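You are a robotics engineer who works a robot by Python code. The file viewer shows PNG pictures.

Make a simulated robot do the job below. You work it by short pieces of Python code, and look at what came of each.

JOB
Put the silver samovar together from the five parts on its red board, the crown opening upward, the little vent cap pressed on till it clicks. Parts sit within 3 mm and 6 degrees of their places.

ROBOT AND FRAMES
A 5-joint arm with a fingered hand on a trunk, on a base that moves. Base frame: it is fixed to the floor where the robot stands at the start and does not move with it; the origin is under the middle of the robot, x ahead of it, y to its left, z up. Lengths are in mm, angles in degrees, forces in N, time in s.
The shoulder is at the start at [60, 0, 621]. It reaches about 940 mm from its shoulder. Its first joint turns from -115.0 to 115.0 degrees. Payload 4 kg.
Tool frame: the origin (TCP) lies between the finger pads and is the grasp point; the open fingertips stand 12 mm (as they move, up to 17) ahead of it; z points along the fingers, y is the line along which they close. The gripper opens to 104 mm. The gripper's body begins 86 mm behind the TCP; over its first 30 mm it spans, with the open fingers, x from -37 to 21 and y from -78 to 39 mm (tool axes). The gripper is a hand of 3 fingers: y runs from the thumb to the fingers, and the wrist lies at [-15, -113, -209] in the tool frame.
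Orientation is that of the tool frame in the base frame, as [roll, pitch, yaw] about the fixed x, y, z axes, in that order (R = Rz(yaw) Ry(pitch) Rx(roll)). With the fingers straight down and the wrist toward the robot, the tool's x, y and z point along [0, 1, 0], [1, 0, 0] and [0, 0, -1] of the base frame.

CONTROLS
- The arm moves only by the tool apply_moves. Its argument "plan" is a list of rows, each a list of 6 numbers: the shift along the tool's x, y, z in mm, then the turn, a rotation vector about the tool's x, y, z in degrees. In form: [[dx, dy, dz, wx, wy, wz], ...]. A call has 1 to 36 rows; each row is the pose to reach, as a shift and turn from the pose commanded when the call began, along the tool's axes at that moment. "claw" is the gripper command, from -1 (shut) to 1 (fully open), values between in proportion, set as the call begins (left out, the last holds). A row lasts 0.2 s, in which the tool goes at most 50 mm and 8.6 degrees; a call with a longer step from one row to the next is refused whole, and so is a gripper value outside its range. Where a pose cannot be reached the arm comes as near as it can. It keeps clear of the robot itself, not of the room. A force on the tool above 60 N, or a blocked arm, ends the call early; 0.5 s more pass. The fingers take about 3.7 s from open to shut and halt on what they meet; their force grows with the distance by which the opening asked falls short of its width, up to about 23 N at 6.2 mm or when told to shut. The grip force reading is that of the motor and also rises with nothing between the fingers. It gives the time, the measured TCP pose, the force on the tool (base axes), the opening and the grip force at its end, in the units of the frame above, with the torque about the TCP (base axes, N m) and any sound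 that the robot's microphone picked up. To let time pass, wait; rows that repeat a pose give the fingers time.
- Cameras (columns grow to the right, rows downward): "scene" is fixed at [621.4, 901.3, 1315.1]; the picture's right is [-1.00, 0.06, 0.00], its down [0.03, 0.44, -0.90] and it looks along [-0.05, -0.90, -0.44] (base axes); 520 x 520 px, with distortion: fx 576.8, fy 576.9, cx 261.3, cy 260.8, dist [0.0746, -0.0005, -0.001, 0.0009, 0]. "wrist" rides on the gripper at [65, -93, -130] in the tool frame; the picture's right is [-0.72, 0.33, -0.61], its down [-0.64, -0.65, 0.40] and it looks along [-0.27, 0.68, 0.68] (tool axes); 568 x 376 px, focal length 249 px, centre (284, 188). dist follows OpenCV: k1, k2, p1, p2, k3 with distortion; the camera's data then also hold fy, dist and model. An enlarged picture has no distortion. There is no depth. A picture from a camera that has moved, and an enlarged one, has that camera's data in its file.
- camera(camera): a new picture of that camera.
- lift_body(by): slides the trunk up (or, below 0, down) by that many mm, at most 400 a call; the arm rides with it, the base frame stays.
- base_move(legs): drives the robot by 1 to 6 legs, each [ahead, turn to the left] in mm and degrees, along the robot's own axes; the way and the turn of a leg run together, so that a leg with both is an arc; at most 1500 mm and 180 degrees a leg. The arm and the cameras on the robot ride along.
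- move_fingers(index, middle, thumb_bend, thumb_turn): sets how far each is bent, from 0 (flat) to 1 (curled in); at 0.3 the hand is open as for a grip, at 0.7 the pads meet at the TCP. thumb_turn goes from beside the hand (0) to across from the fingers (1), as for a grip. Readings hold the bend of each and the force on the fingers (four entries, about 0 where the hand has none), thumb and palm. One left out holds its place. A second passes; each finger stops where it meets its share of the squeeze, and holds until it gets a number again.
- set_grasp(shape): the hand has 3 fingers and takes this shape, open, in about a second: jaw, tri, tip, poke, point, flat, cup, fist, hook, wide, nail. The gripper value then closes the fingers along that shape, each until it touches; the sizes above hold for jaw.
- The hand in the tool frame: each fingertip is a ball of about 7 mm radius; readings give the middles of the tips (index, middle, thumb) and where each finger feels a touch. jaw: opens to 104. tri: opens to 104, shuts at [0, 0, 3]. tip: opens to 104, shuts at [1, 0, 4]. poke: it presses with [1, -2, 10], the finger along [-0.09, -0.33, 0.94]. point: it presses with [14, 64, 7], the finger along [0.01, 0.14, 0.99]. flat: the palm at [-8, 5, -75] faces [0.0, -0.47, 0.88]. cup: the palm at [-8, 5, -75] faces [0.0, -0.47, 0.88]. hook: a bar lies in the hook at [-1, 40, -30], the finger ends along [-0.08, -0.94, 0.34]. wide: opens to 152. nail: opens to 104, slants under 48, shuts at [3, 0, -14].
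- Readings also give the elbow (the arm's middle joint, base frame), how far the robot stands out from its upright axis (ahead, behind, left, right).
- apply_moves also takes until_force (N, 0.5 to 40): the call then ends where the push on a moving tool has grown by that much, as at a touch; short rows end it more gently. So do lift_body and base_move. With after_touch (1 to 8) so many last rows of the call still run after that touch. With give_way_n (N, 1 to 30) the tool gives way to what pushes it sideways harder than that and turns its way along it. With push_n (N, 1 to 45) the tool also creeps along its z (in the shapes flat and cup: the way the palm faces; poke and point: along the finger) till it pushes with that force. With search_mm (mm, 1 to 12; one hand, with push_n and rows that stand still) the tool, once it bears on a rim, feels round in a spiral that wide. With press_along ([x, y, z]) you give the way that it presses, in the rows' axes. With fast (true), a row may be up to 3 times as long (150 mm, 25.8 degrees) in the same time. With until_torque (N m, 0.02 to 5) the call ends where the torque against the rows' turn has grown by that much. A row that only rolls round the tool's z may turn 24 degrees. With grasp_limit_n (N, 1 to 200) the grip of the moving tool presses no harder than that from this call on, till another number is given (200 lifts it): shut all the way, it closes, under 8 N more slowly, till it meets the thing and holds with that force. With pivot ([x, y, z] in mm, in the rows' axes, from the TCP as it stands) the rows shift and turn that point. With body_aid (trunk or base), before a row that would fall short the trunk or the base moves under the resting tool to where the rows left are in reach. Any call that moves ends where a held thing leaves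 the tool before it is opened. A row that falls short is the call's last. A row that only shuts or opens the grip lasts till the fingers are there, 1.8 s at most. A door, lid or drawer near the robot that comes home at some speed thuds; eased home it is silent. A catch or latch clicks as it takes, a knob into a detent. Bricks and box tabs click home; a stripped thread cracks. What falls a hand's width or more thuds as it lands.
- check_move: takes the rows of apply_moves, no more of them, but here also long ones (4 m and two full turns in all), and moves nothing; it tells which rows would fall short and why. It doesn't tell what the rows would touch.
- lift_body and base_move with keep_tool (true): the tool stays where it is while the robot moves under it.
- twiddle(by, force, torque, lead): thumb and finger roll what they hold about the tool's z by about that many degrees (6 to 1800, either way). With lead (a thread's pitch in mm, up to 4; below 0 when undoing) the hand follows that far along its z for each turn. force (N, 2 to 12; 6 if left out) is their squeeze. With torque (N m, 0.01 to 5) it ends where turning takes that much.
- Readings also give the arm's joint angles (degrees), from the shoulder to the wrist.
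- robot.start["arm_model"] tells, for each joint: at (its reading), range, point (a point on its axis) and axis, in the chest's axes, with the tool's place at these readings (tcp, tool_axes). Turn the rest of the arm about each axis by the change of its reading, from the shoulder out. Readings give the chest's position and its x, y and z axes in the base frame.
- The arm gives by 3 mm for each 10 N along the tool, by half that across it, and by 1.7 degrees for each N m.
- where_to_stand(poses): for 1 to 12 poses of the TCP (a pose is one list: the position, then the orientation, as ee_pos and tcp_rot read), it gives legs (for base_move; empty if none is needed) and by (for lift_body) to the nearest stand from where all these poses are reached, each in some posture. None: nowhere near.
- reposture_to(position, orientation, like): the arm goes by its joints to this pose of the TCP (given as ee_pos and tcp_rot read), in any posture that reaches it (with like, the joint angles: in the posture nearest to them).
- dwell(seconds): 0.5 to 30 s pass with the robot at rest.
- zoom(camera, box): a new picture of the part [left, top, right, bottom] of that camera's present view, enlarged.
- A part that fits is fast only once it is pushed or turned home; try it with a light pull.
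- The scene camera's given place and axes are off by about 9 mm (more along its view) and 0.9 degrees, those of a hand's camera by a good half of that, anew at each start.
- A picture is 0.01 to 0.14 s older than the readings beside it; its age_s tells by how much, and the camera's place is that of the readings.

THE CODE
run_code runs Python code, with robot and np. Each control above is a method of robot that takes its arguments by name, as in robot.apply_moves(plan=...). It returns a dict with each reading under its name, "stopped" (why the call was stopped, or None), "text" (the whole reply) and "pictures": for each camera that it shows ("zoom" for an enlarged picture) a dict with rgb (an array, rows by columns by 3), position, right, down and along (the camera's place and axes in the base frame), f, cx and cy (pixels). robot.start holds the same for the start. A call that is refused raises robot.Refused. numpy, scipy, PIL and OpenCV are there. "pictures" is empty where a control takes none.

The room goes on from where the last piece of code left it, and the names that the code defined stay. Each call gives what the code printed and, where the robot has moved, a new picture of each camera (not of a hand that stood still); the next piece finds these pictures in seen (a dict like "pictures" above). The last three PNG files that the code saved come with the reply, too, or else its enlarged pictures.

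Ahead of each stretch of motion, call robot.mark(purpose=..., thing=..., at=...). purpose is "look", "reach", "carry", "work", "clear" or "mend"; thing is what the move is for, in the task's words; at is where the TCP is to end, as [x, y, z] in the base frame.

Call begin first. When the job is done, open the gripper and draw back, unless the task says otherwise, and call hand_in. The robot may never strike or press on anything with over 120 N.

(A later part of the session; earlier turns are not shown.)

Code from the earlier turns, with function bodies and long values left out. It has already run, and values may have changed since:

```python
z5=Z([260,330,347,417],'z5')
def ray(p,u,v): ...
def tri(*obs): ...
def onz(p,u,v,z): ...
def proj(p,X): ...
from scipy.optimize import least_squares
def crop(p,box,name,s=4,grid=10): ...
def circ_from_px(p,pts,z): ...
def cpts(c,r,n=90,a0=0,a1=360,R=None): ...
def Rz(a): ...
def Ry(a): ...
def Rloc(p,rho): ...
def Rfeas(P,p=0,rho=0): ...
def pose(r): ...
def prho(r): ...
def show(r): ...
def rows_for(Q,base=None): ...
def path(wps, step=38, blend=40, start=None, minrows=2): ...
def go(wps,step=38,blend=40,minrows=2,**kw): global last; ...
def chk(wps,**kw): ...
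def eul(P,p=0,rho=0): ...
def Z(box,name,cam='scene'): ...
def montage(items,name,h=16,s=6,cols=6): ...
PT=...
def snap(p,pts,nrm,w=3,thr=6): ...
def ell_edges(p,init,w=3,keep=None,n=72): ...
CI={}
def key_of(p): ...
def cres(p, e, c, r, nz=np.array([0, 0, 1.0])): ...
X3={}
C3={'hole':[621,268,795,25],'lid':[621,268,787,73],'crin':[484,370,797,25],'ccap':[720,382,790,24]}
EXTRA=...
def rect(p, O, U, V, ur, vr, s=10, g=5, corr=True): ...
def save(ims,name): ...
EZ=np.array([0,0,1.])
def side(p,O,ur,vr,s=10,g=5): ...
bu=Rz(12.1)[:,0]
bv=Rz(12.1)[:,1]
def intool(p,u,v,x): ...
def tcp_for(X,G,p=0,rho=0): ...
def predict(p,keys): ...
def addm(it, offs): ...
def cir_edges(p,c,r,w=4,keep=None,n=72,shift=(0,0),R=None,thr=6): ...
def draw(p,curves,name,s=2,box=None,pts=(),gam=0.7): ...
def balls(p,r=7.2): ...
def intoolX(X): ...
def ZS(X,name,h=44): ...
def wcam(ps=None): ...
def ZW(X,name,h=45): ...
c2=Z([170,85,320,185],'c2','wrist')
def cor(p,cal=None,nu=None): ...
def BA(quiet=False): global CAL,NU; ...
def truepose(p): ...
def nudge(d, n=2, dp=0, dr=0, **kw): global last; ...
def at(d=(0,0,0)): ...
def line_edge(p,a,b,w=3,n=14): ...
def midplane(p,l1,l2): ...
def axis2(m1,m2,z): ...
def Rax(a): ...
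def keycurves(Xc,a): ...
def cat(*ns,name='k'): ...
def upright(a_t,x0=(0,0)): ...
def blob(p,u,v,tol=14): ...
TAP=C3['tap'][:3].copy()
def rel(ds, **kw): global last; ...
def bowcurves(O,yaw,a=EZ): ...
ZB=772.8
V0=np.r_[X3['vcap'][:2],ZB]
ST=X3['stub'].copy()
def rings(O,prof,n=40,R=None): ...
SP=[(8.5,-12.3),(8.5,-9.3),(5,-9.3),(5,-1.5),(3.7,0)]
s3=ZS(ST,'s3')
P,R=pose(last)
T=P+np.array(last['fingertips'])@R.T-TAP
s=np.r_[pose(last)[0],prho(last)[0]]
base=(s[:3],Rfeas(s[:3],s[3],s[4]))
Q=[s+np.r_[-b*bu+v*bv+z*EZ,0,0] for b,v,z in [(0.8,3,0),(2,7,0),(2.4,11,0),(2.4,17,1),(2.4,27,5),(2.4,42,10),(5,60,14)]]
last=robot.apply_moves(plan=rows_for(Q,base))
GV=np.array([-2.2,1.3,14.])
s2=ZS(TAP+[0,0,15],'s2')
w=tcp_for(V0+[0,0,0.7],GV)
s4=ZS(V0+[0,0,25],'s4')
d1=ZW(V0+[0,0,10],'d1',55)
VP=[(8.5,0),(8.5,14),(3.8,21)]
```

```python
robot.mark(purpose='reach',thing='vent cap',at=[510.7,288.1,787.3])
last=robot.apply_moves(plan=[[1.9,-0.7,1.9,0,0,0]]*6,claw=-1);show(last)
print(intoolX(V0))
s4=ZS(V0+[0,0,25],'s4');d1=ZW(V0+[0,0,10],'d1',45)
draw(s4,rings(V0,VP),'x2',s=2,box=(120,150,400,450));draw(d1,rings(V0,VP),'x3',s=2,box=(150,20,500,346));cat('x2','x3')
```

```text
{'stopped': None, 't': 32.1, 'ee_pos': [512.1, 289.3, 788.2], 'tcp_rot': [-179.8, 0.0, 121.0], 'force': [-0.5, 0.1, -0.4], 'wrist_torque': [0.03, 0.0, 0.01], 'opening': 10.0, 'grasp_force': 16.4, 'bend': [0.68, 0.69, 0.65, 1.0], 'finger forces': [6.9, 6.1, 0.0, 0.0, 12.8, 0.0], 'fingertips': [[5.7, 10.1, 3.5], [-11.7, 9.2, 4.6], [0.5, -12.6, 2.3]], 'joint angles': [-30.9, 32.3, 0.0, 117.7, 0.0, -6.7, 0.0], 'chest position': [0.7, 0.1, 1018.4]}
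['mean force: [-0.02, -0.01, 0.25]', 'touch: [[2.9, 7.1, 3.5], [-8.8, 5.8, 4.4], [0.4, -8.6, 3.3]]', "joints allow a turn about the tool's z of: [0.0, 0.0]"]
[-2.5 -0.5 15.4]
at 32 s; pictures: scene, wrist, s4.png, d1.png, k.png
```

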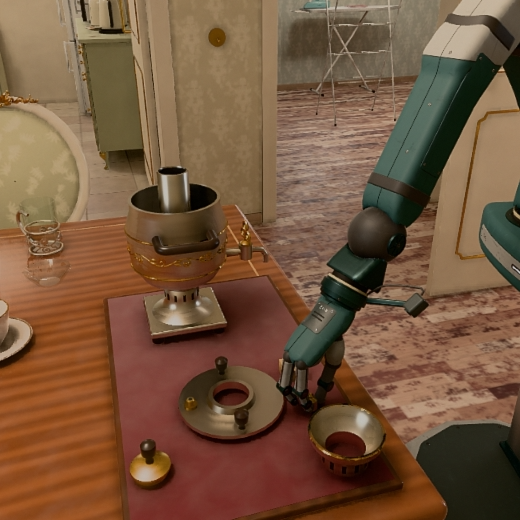

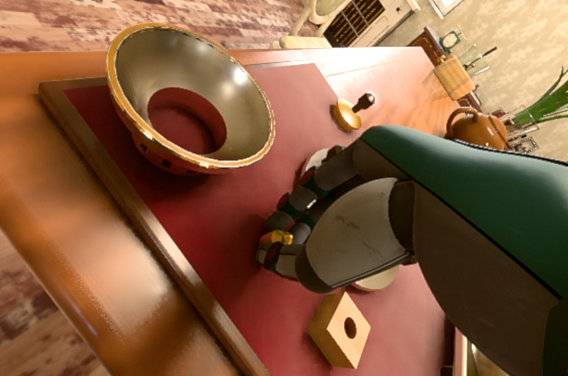

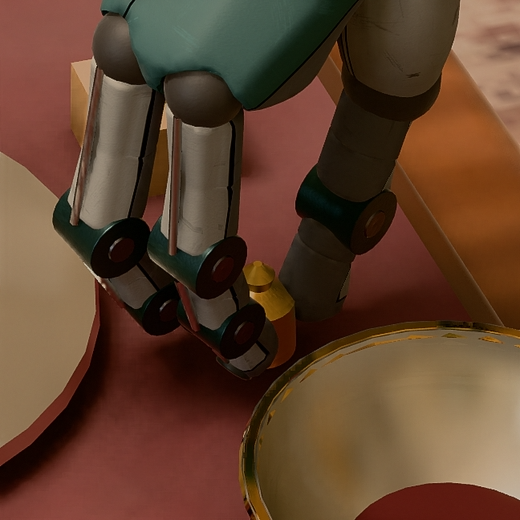

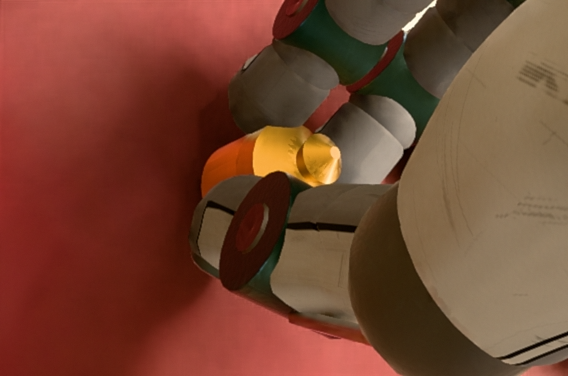

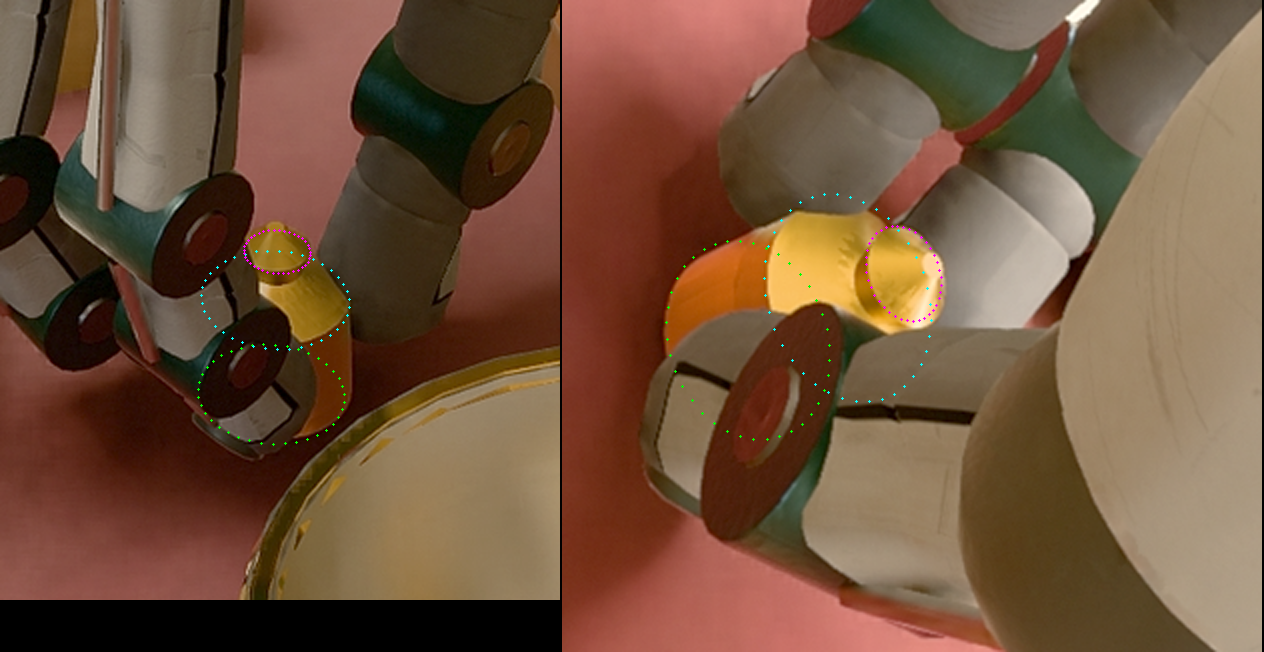

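```python
CMD=np.array([511.0,289.0,787.3,0,0.])
def send(Q,**kw):
    global last,CMD
    last=robot.apply_moves(plan=rows_for(Q,(CMD[:3],Rfeas(CMD[:3],CMD[3],CMD[4]))),**kw);show(last)
    m=np.r_[pose(last)[0],prho(last)[0]];print('miss',(m-Q[-1]).round(1))
    CMD=m if last['stopped'] else np.array(Q[-1])+0.3*(m-Q[-1]);return last
def go(wps,step=38,blend=40,minrows=2,**kw): return send(path(wps,step,blend,start=CMD,minrows=minrows),**kw)
def rel(ds,**kw): return send([CMD+np.r_[d,0,0][:5] for d in ds],**kw)
GV=np.array([-2.4,-1.2,14.8])
w=tcp_for(ST+[0,0,7],GV,-1.5,0);print(w)
robot.mark(purpose='carry',thing='vent cap',at=[float(x) for x in w[:3]])
go([CMD+[0,0,50,0,0],w+[0,0,20,0,0],w],step=26,blend=30)
s5=ZS(ST+[0,0,10],'s5');d2=ZW(ST+[0,0,8],'d2',40)
SP=[(9,-12.2),(9,-8.2),(5,-1.4)]
P,R=pose(last);Vn=P+R@GV
draw(s5,rings(Vn,VP)+rings(ST,SP),'x2',s=3,box=(170,150,350,380));draw(d2,rings(Vn,VP)+rings(ST,SP),'x3',s=2,box=(130,20,500,346));cat('x2','x3')
```

```text
[675.10337758 287.28649065 818.98917419  -1.5          0.        ]
{'stopped': None, 't': 34.6, 'ee_pos': [676.5, 287.3, 820.0], 'tcp_rot': [178.8, 0.1, 113.9], 'force': [-0.9, -0.2, 0.2], 'wrist_torque': [-0.04, 0.04, -0.02], 'opening': 8.4, 'grasp_force': 16.4, 'bend': [0.69, 0.69, 0.65, 1.0], 'finger forces': [7.5, 8.2, 0.0, 0.1, 13.6, 0.0], 'fingertips': [[4.3, 9.9, 2.9], [-11.7, 9.2, 4.6], [0.0, -13.3, 3.0]], 'joint angles': [-23.8, 45.6, 0.0, 84.8, 0.0, 11.5, -0.1], 'chest position': [0.8, -0.0, 1018.4]}
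['touch: [[2.1, 6.8, 2.5], [-8.4, 6.0, 3.7], [-1.0, -8.1, 3.0]]', "joints allow a turn about the tool's z of: [0.0, 0.0]"]
miss [ 1.4  0.   1.   0.3 -0.2]
at 35 s; pictures: scene, wrist, s5.png, d2.png, k.png
```

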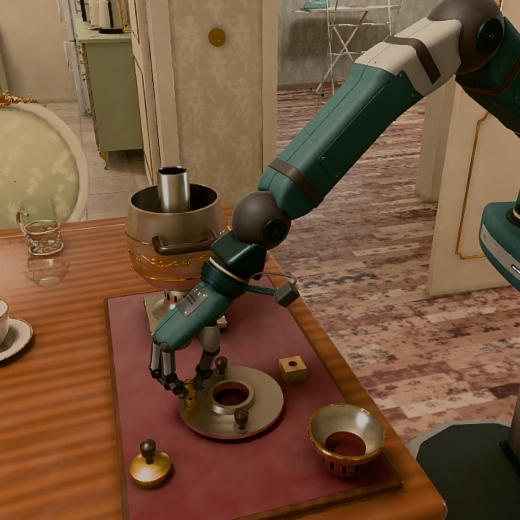

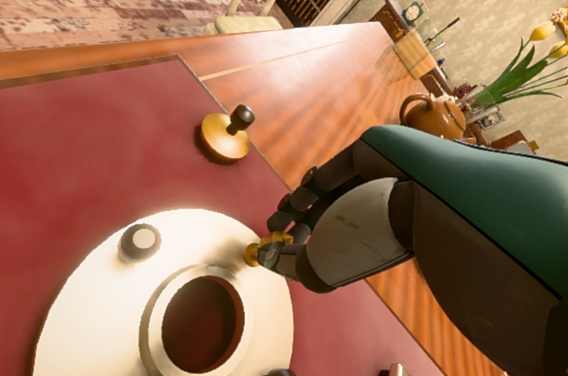

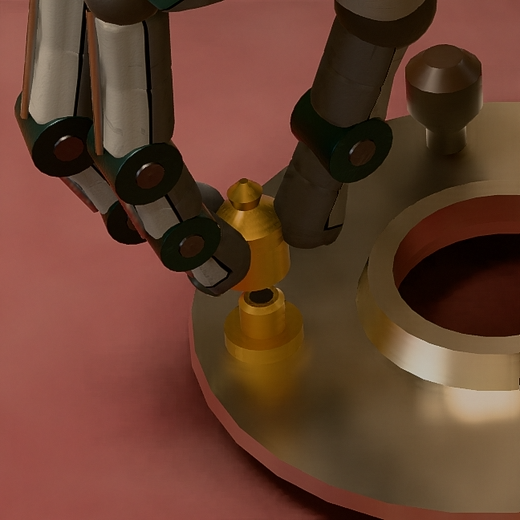

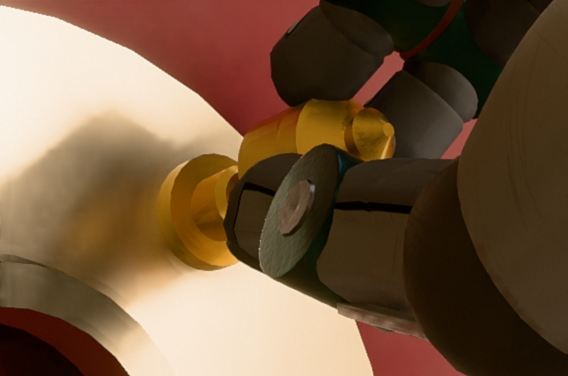

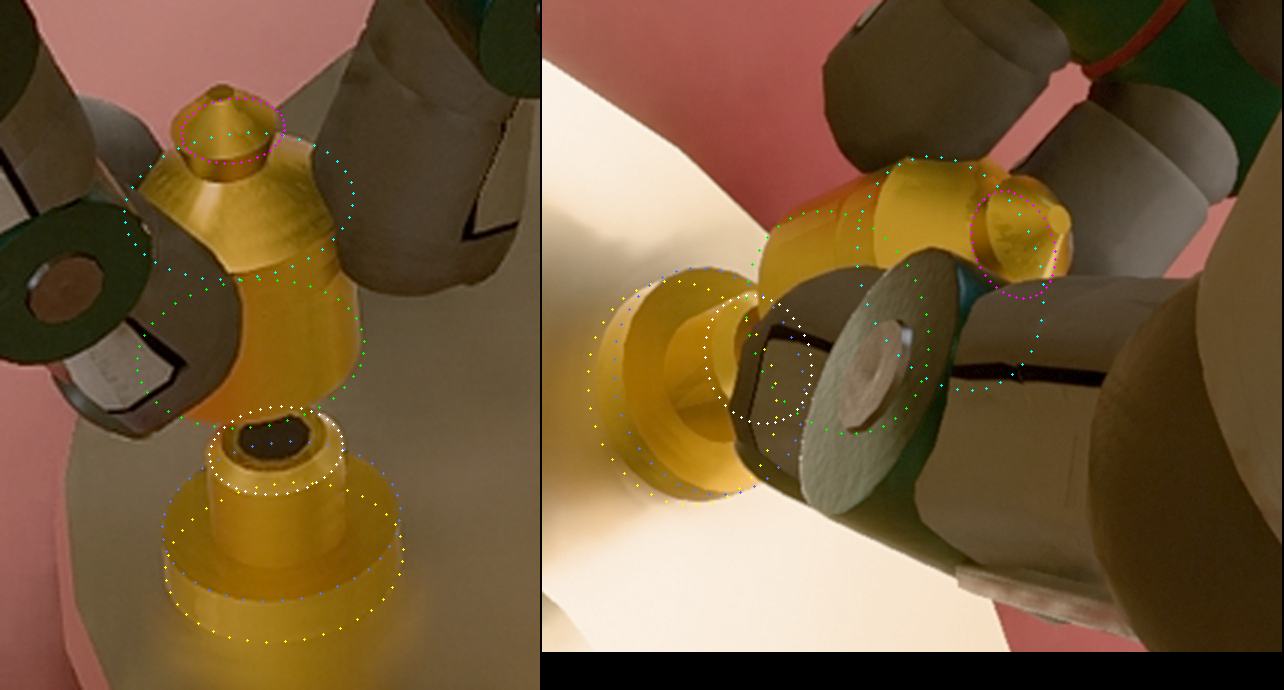

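```python
d3=Z([60,200,326,376],'d3','wrist');d4=ZW(C3['ccap'][:3]+[0,0,8],'d4',38)
CI['hole'].append((d3,cir_edges(d3,C3['hole'][:3],C3['hole'][3],w=4)))
CI['lid'].append((d3,cir_edges(d3,C3['lid'][:3],C3['lid'][3],w=4,n=144,keep=lambda u,v:u<400 and v<250 or v>200 and u>400)))
CI['ccap'].append((d4,cir_edges(d4,C3['ccap'][:3],C3['ccap'][3],w=5,keep=lambda u,v:not(u>255 and v<190))))
k,p,u,v=predict(d3,['knobB'])[0];b=blob(d3,u,v);print(u,v,b);PT['knobB'].append((d3,b[0],b[1]))
C3['flange']=np.r_[ST-[0,0,8.2],9]
CI['flange']=[(d2,cir_edges(d2,C3['flange'][:3],9,w=4,keep=lambda u,v:u<225)),(s5,cir_edges(s5,C3['flange'][:3],9,w=2,thr=3,keep=lambda u,v:v>312))]
EXTRA.append(lambda X,C:(C['flange'][:2]-X['stub'][:2])/0.05)
BA(True);ST=X3['stub'].copy()
def fitrev(O,a,obs,pts=(),prior=8):
    # body of revolution: obs (picture, edge points, radius, height); pts (picture,u,v,height)
    def f(x):
        a=np.r_[x[3:5],1];a/=np.linalg.norm(a)
        return np.concatenate([cres(cor(p),e,x[:3]+a*z,r,a) for p,e,r,z in obs]+[3*(proj(cor(p),x[:3]+a*z)-[u,v]) for p,u,v,z in pts])
    s=least_squares(f,np.r_[O,a[0]/a[2],a[1]/a[2]],loss='cauchy',f_scale=1.0,x_scale=[1,1,1,.02,.02]);a=np.r_[s.x[3:5],1];a/=np.linalg.norm(a)
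    return s.x[:3],a,np.median(np.abs(s.fun))
Vn=P+R@GV;a=np.array([.07,0,1.])
tops=[(s5,244,181,23.9),(d2,388.5,129.5,23.9)]
for w_ in (5,3,2):
    Ra=Rax(a);a=Ra[:,2]
    obs=[(s5,cir_edges(s5,Vn,8.5,w_,lambda u,v:v>272 and u>240,R=Ra,thr=3),8.5,0),(s5,cir_edges(s5,Vn+14*a,8.5,w_,lambda u,v:v>228 and 248<u<280,R=Ra,thr=2),8.5,14),
         (d2,cir_edges(d2,Vn,8.5,w_,lambda u,v:u<250 and v<162,R=Ra,thr=3),8.5,0),(d2,cir_edges(d2,Vn+14*a,8.5,w_,lambda u,v:u<315 and v<150,R=Ra,thr=3),8.5,14)]
    Vn,a,e=fitrev(Vn,a,obs,tops);print((Vn-ST).round(2),np.degrees(a[:2]).round(1),e,[len(o[1]) for o in obs])
draw(s5,rings(Vn,VP,R=Rax(a))+rings(ST,SP),'x2',s=3,box=(170,150,350,380));draw(d2,rings(Vn,VP,R=Rax(a))+rings(ST,SP),'x3',s=2,box=(130,20,500,346));cat('x2','x3')
```

```text
176.8 82.9 (np.float64(180.52945619335347), np.float64(82.56948640483384), 1324)
   lid d3 58 rms 0.57
   foot c7 14 rms 0.86
   flange d2 26 rms 1.17
scene [-0.13  1.26  4.79 -0.76  0.4   0.53] [1.33 0.88 2.37 0.05 0.09 0.05]
wrist [-0.13  0.11  3.18 -0.16  0.17 -0.09] [0.52 1.43 0.54 0.08 0.07 0.08]
[  48.1  198.7 1149.3] [ 0.26  0.13  0.02 -0.06 -0.04  0.  ]
[376.3 219.4 954.8] [ 0.57  0.52 -1.2   0.06  0.05  0.07]
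[ 429.5   87.7 1023.9] [ 0.24  0.34  0.5  -0.04  0.08 -0.1 ]
[ 320.6  250.7 1073.8] [-0.7  -0.62 -0.01  0.08 -0.07  0.03]
[375.3 216.9 904.4] [-0.06 -0.75  0.27 -0.01 -0.04 -0.03]
[562.1 309.  949.8] [-0.39  0.19  0.04 -0.05  0.04  0.01]
knobA [632.8 215.6 810.3] [0.6 1.2 0.8]
knobB [608.5 328.7 810.3] [0.6 1.3 0.8]
stub [675.3 284.  796.7] [0.6 1.2 0.8]
vcap [512.9 286.2 796.3] [0.5 1.2 0.8]
b1 [509.7 225.4 792.3] [0.4 1.2 0.8]
b1b [509.7 225.3 772.5] [0.4 1.2 0.8]
b2 [516.4 194.2 792.3] [0.4 1.1 0.8]
b3 [541.1 232.3 792.3] [0.5 1.2 0.8]
b2b [516.3 194.3 772.4] [0.5 1.1 0.8]
brd [432.2 413.6 772.3] [0.5 1.4 0.8]
hole [620.9 272.2 792.4  24.9] [0.5 1.2 0.8 0.1]
lid [620.9 272.2 784.4  71.7] [0.5 1.2 0.8 0.1]
crin [484.8 378.4 792.3  24.5] [0.5 1.3 0.8 0.1]
ccap [719.  384.  785.4  23.7] [0.7 1.4 0.8 0. ]
foot [696.6  50.7 796.2  51.8] [0.6 1.1 0.9 0.1]
tap [587.4  27.2 902.1  12. ] [0.5 1.1 0.9 0. ]
rim [696.6  50.7 996.7  65.5] [0.6 1.1 1.  0.1]
flange [675.3 284.  788.4   9. ] [0.6 1.2 0.8 0. ]
[1.46 0.86 8.93] [ 1. -1.] 0.2593940040934366 [18, 10, 8, 13]
[1.45 0.86 8.93] [ 1. -1.] 0.2201486554375367 [17, 10, 7, 13]
[1.45 0.86 8.93] [ 1. -1.] 0.2302104041919782 [18, 10, 7, 13]
at 35 s; pictures: d3.png, d4.png, k.png
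```

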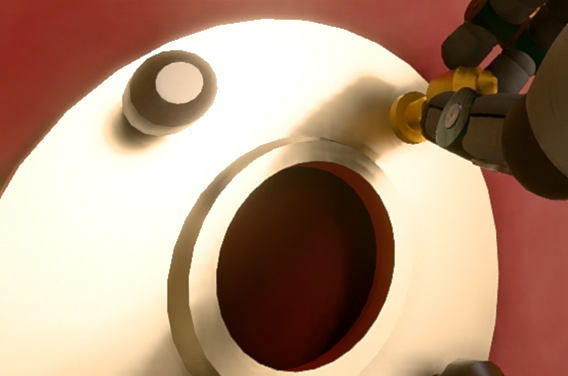

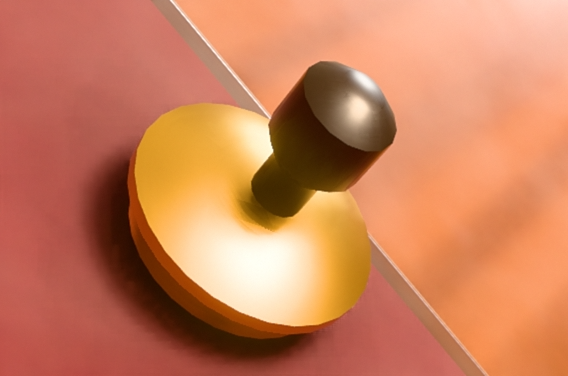

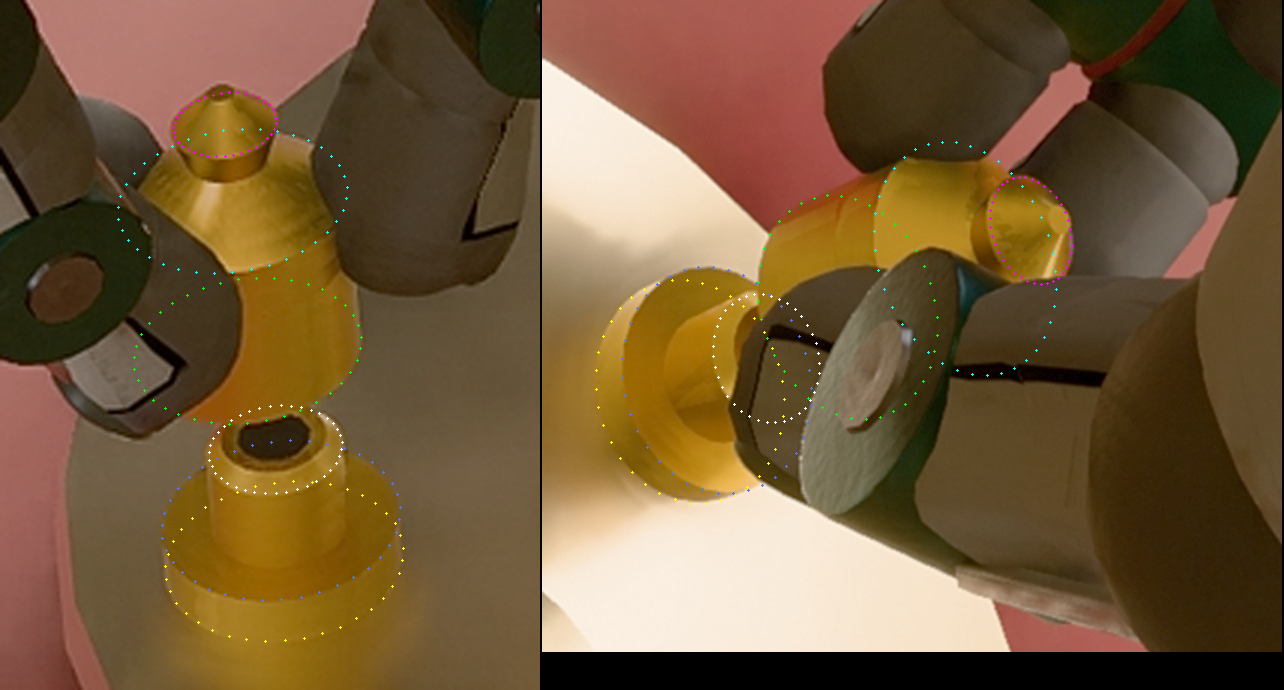

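```python
VT=pose(last)[0]-(Vn-ST)+[0,0,-8.3];print(VT)
robot.mark(purpose='carry',thing='vent cap',at=[float(x) for x in VT])
send([np.r_[VT+[0,0,z],-1.8,0] for z in (15,12.5,10,8,6,4,2,0)],until_force=4)
s5b=ZS(ST+[0,0,10],'s5b');d2b=ZW(ST+[0,0,3],'d2b',40)
SE=ST-[0,0,8.3]
draw(s5b,rings(SE,VP),'x2',s=3,box=(170,180,350,380));draw(d2b,rings(SE,VP),'x3',s=2,box=(130,20,500,346));cat('x2','x3')
```

```text
[675.04632071 286.44308401 802.77013766]
{'stopped': "stopped in row 7: the force on the tool changed by as much as was asked; the commanded pose now lies on the row's line, as far along as the tool got", 't': 36.5, 'ee_pos': [676.3, 285.9, 808.8], 'tcp_rot': [178.4, 0.0, 113.4], 'force': [0.0, -0.7, -0.6], 'wrist_torque': [-0.01, 0.01, -0.03], 'opening': 8.5, 'grasp_force': 21.9, 'bend': [0.7, 0.68, 0.65, 1.0], 'finger forces': [12.0, 15.3, 0.0, 0.0, 20.0, 0.0], 'fingertips': [[6.0, 8.0, 4.0], [-9.7, 9.2, 4.0], [-0.7, -13.2, 2.6]], 'joint angles': [-23.6, 46.2, 0.0, 86.1, 0.0, 9.1, 0.0], 'chest position': [0.8, 0.2, 1018.4]}
['touch: [[3.0, 5.7, 3.5], [-7.4, 6.3, 4.6], [-1.1, -9.3, 2.7]]', "joints allow a turn about the tool's z of: [0.0, 0.0]", "stopped in row 7: the force on the tool changed by as much as was asked; the commanded pose now lies on the row's line, as far along as the tool got"]
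miss [ 1.3 -0.5  6.   0.2  0.2]
at 37 s; pictures: scene, wrist, s5b.png, d2b.png, k.png
```

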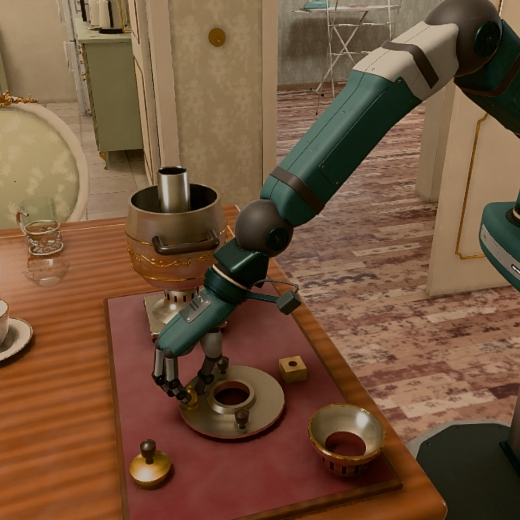

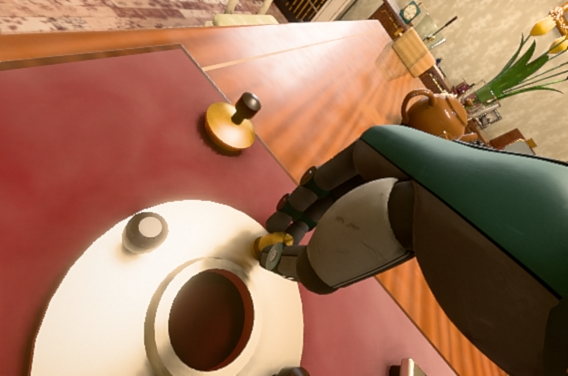

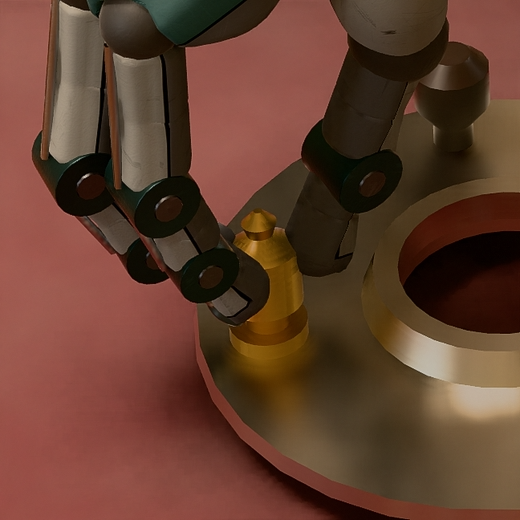

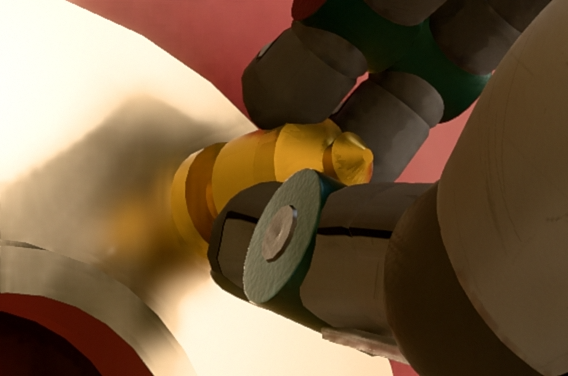

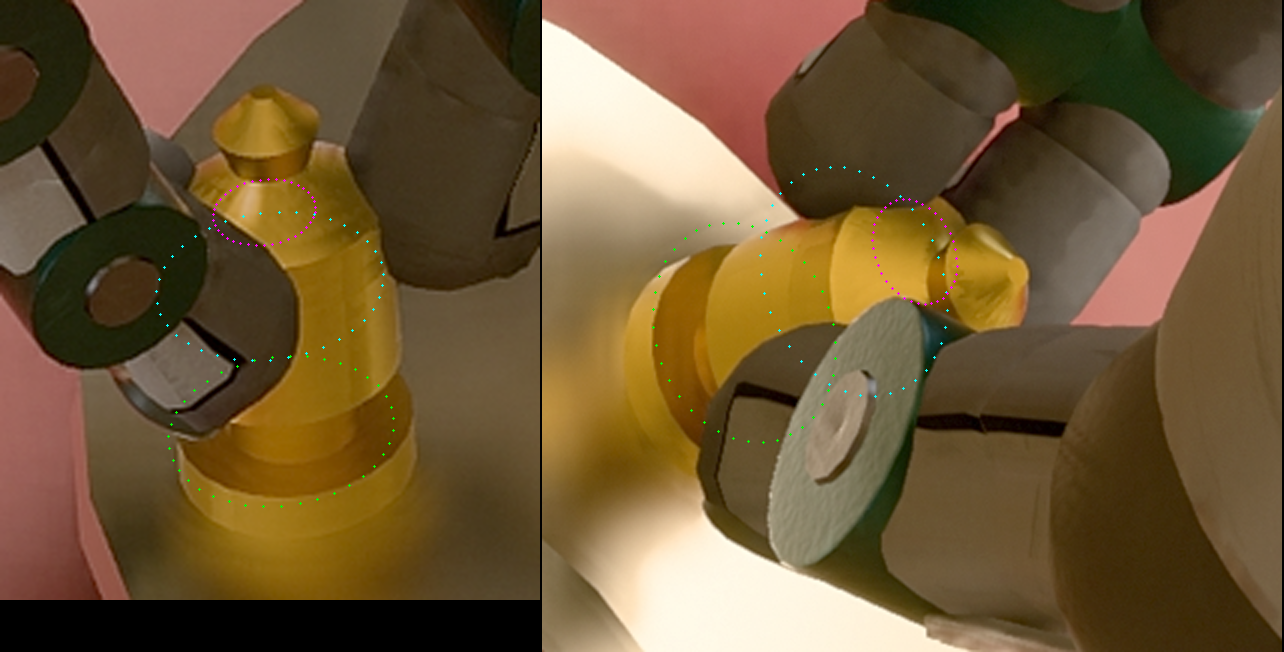

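```python
def fitxy(p,e,c,r):
    s=least_squares(lambda x:cres(cor(p),e,np.r_[x,c[2]],r),c[:2],loss='cauchy');return np.r_[s.x,c[2]]
def track(p,c,r,keep=None,ws=(8,4,2),thr=4):
    for w_ in ws:
        e=cir_edges(p,c,r,w_,keep,thr=thr);c=fitxy(p,e,c,r)
    return c,e
sl=ZS(C3['hole'][:3],'sl',62)
Hn,e=track(sl,C3['hole'][:3],C3['hole'][3],ws=(5,3,2));print('lid shift',Hn-C3['hole'][:3])
F1,e1=track(s5b,C3['flange'][:3]+[-1.3,-1,0],9,lambda u,v:v>325,ws=(3,2));F2,e2=track(d2b,F1,9,lambda u,v:u<205 and 150<v<235,ws=(5,3,2));print(F1-SE,F2-SE)
tops=[(s5b,170+263/3,180+91/3,23.9),(d2b,130+(1016-542)/2,20+268/2,23.9)]
Vn=F1+[0,0,6.5];a=np.array([.03,0,1.])
for w_ in (5,3,2):
    Ra=Rax(a);a=Ra[:,2]
    obs=[(s5b,cir_edges(s5b,Vn,8.5,w_,lambda u,v:v>300 and u>256,R=Ra,thr=3),8.5,0),(s5b,cir_edges(s5b,Vn+14*a,8.5,w_,lambda u,v:v>256 and 266<u<292,R=Ra,thr=2),8.5,14),
         (d2b,cir_edges(d2b,Vn,8.5,w_,lambda u,v:u<230 and v<205,R=Ra,thr=3),8.5,0),(d2b,cir_edges(d2b,Vn+14*a,8.5,w_,lambda u,v:u<290 and 128<v<175,R=Ra,thr=3),8.5,14)]
    Vn,a,e=fitrev(Vn,a,obs,tops);print((Vn-F1).round(2),np.degrees(a[:2]).round(1),e,[len(o[1]) for o in obs])
draw(s5b,rings(Vn,VP,R=Rax(a))+[cpts(F1,9,40)],'x2',s=3,box=(170,180,350,380));draw(d2b,rings(Vn,VP,R=Rax(a))+[cpts(F1,9,40)],'x3',s=2,box=(130,20,500,346));cat('x2','x3')
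```

```text
lid shift [-1.20202387 -0.91303007  0.        ]
[-1.02664315 -1.50010568  0.06552863] [-0.97762097 -1.89300847  0.06552863]
[ 0.16 -0.68  5.2 ] [ 1.5 -4.2] 0.2976218199947857 [15, 8, 14, 7]
[ 0.11 -0.66  5.26] [ 1.7 -4.4] 0.21697128058711104 [16, 9, 15, 9]
[ 0.1  -0.66  5.26] [ 1.7 -4.4] 0.26813393012555586 [15, 9, 15, 9]
at 37 s; pictures: sl.png, k.png
```

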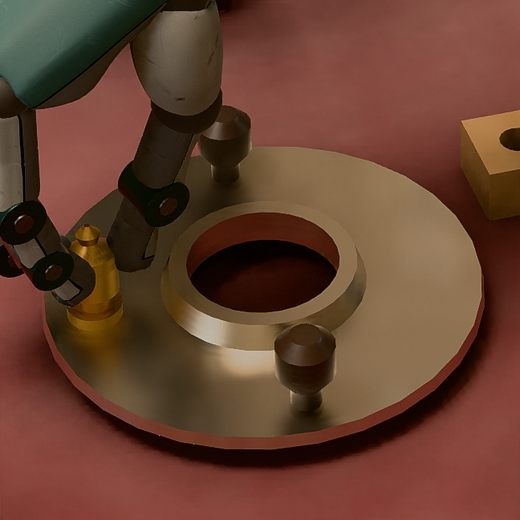

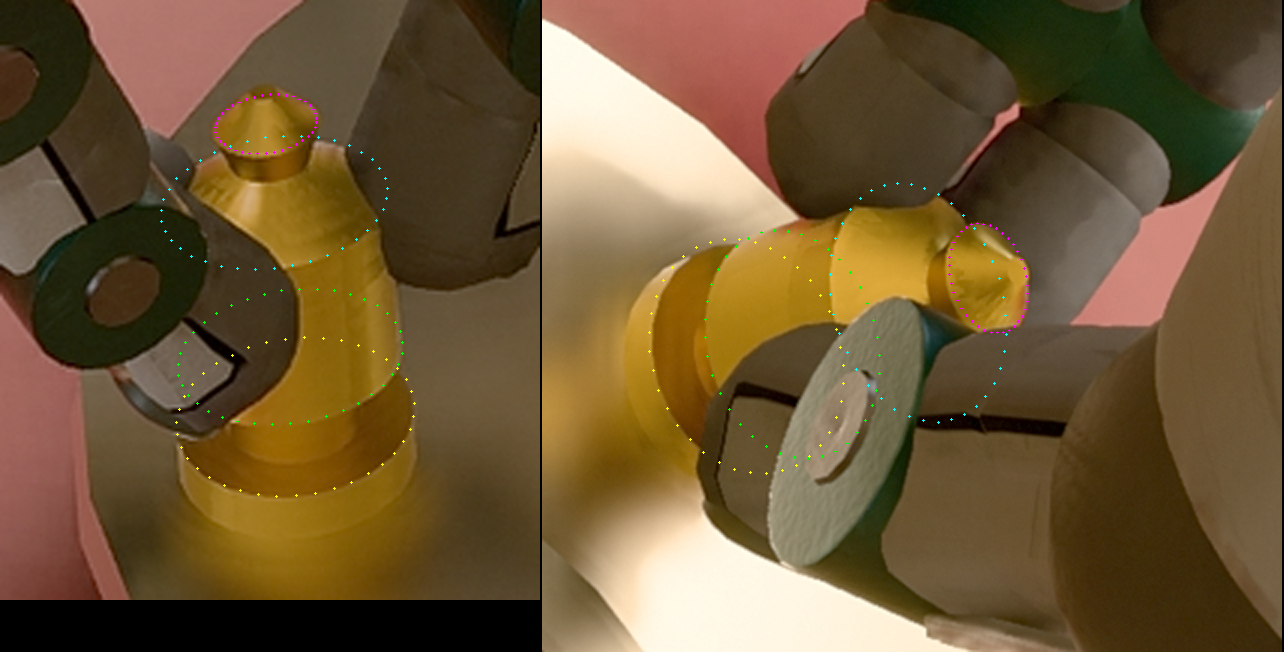

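```python
robot.mark(purpose='work',thing='vent cap',at=at([-0.4,1.2,-5.5]))
rel([[-0.3,0.8,-1]]+[[-0.4,1.2,-z] for z in (2,3,4,5,6,7,8,9,10,11)],until_force=16)
s5c=ZS(ST+[0,0,10],'s5c');d2c=ZW(ST+[0,0,3],'d2c',40)
draw(s5c,rings(F1,VP),'x2',s=3,box=(170,180,350,380));draw(d2c,rings(F1,VP),'x3',s=2,box=(130,20,500,346));cat('x2','x3')
```

```text
{'stopped': None, 't': 39.1, 'ee_pos': [675.6, 287.0, 802.3], 'tcp_rot': [178.2, 0.0, 113.6], 'force': [0.0, -0.6, 6.9], 'wrist_torque': [0.01, -0.05, -0.01], 'opening': 8.9, 'grasp_force': 23.2, 'bend': [0.7, 0.69, 0.64, 1.0], 'finger forces': [11.3, 14.9, 0.0, 0.0, 21.8, 0.0], 'fingertips': [[7.1, 8.3, 3.6], [-9.7, 8.6, 3.1], [0.9, -12.4, 1.7]], 'joint angles': [-23.6, 47.0, 0.0, 86.0, 0.0, 8.2, 0.0], 'chest position': [-0.8, -0.1, 1017.9]}
['touch: [[3.5, 5.8, 3.0], [-5.4, 5.7, 5.9], [0.5, -8.6, 2.9]]', "joints allow a turn about the tool's z of: [0.0, 0.0]", 'heard: snap']
miss [-0.3 -0.1  4.5 -0.2 -0.1]
at 39 s; pictures: scene, wrist, s5c.png, d2c.png, k.png
```

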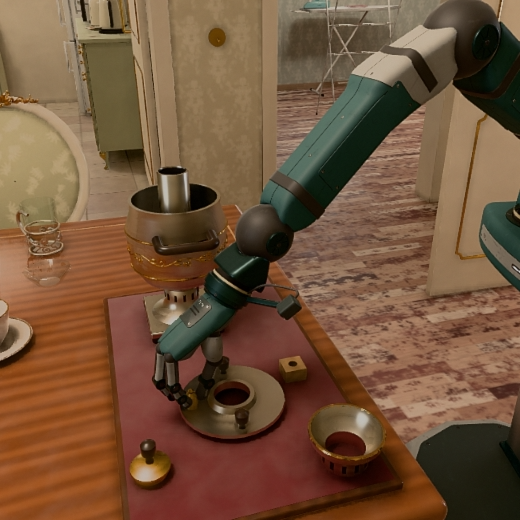

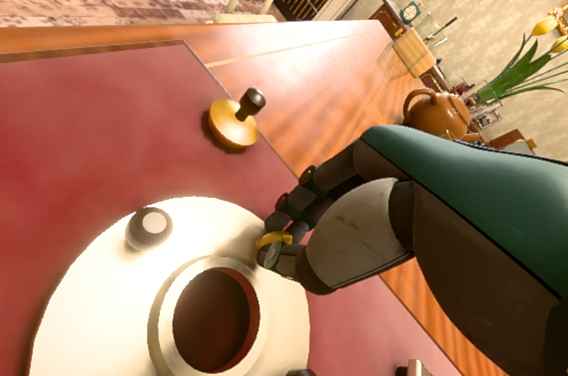

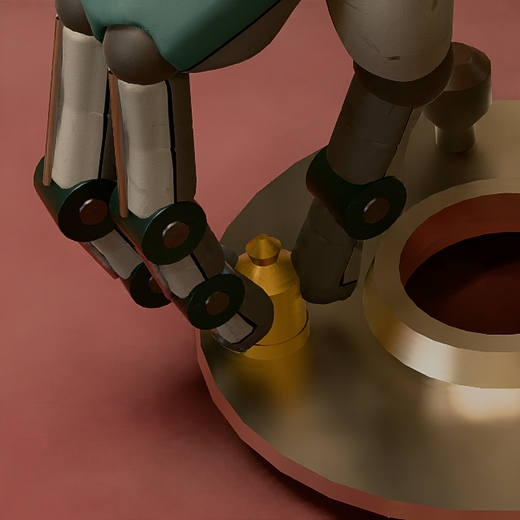

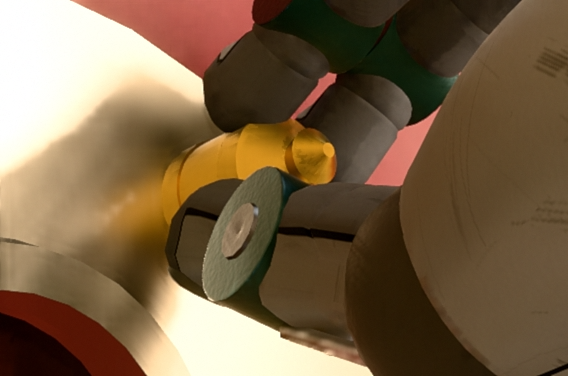

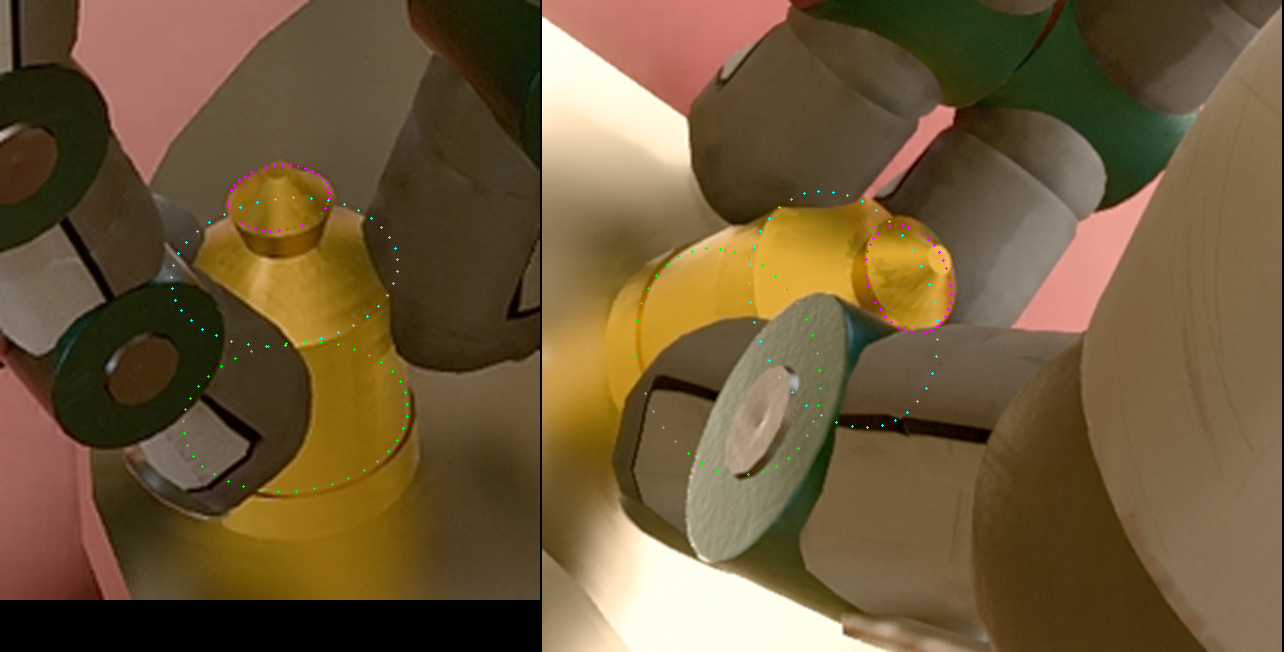

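```python
CMD[2]=797.8
robot.mark(purpose='work',thing='vent cap',at=at([0,0,4]))
rel([[0,0,3],[0,0,6],[0,0,8.5]])
s5d=ZS(ST+[0,0,10],'s5d')
draw(s5c,rings(F1,VP),'x1',s=3,box=(170,180,380,460));draw(s5d,rings(F1,VP),'x2',s=3,box=(170,180,380,460));cat('x1','x2')
```

```text
{'stopped': None, 't': 40.0, 'ee_pos': [674.7, 284.8, 805.1], 'tcp_rot': [178.4, 0.0, 113.6], 'force': [-0.4, -0.4, -2.4], 'wrist_torque': [-0.01, -0.03, 0.02], 'opening': 8.4, 'grasp_force': 22.9, 'bend': [0.7, 0.69, 0.65, 1.0], 'finger forces': [9.8, 10.4, 0.0, 0.0, 18.6, 0.0], 'fingertips': [[7.1, 8.3, 3.6], [-9.7, 8.6, 3.1], [0.9, -12.4, 1.7]], 'joint angles': [-23.6, 46.5, 0.0, 86.4, 0.0, 8.6, 0.0], 'chest position': [0.8, 0.7, 1019.2]}
['touch: [[3.7, 5.3, 3.3], [-8.1, 5.4, 3.5], [-0.7, -7.6, 2.0]]', "joints allow a turn about the tool's z of: [0.0, 0.0]"]
miss [-1.1 -2.3 -1.2  0.1 -0.2]
at 40 s; pictures: scene, wrist, s5d.png, k.png
```

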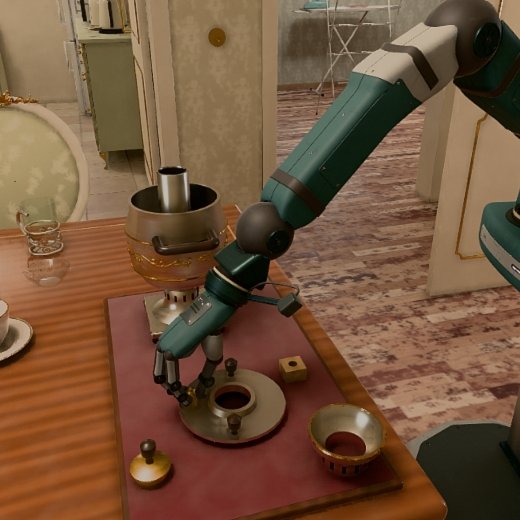

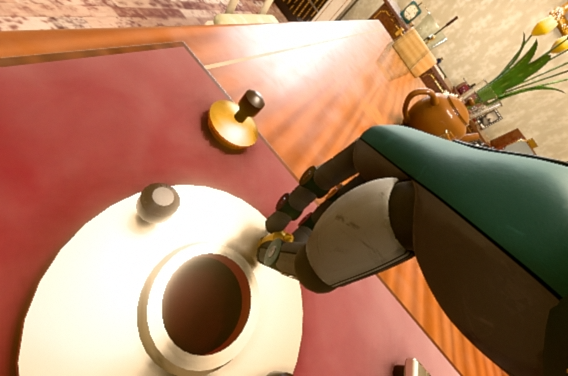

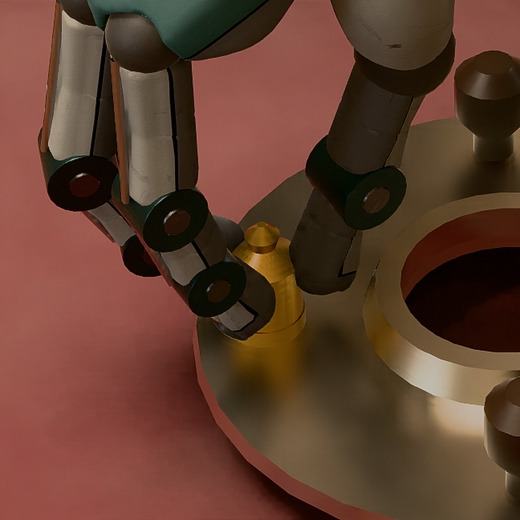

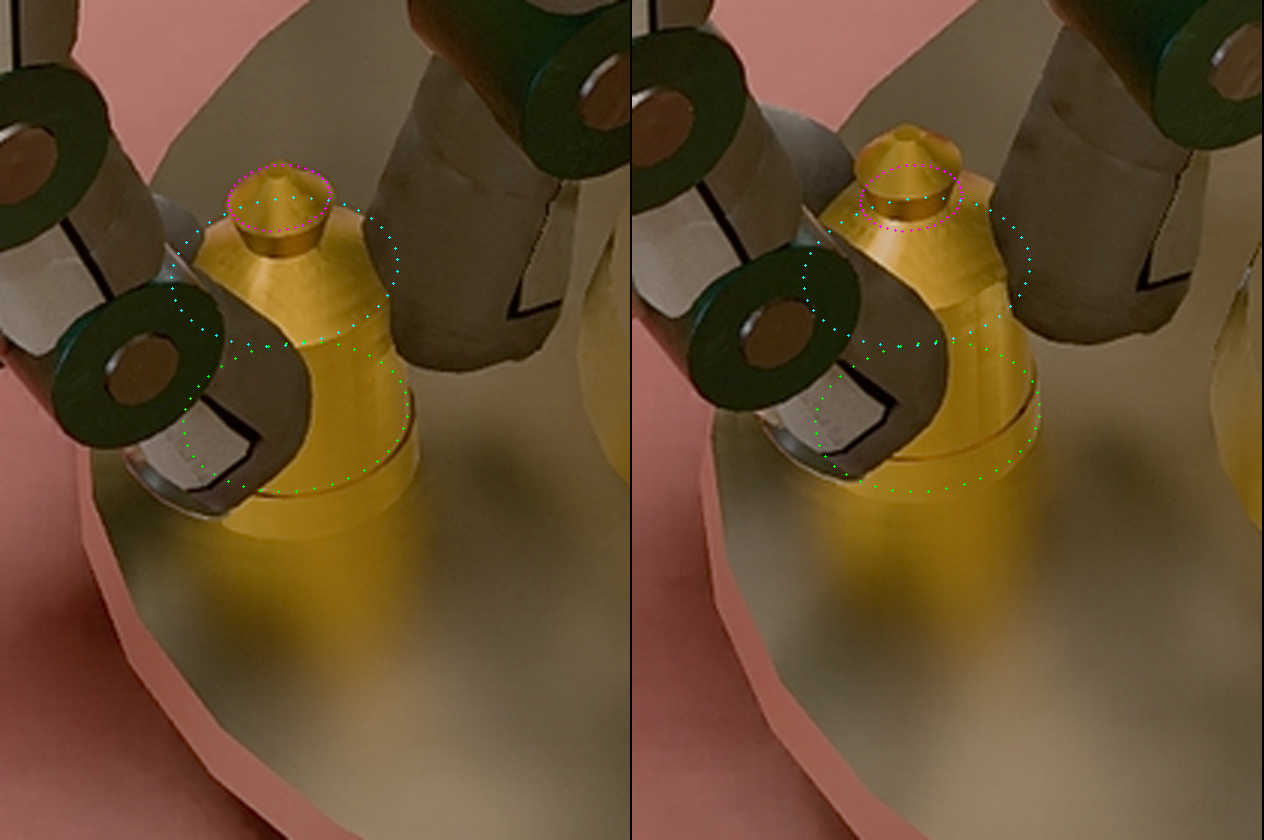

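```python
robot.mark(purpose='clear',thing='vent cap',at=at([0,0,-2.5]))
rel([[0,0,-2.8]]*4,claw=-0.55)
sl=ZS(C3['hole'][:3],'sl',62)
draw(sl,[cpts(C3['hole'][:3]+[-2,10,0],24.9)],'k')
```

```text
{'stopped': None, 't': 41.6, 'ee_pos': [674.0, 286.5, 804.0], 'tcp_rot': [178.4, -0.1, 113.6], 'force': [-0.1, -0.6, 0.5], 'wrist_torque': [0.03, -0.03, -0.01], 'opening': 26.1, 'grasp_force': 0.0, 'bend': [0.61, 0.61, 0.6, 1.0], 'finger forces': [0.1, 0.1, 0.0, 0.0, 0.0, 0.1], 'fingertips': [[5.8, 18.9, 2.9], [-11.9, 19.5, 3.5], [0.8, -20.6, 2.7]], 'joint angles': [-23.7, 46.7, 0.0, 86.2, 0.0, 8.5, 0.1], 'chest position': [0.7, 0.7, 1019.3]}
['mean force: [0.02, 0.32, -0.17]', "joints allow a turn about the tool's z of: [0.0, 0.0]"]
miss [-1.5  0.1  0.9  0.   0.1]
at 42 s; pictures: scene, wrist, sl.png, k.png
```

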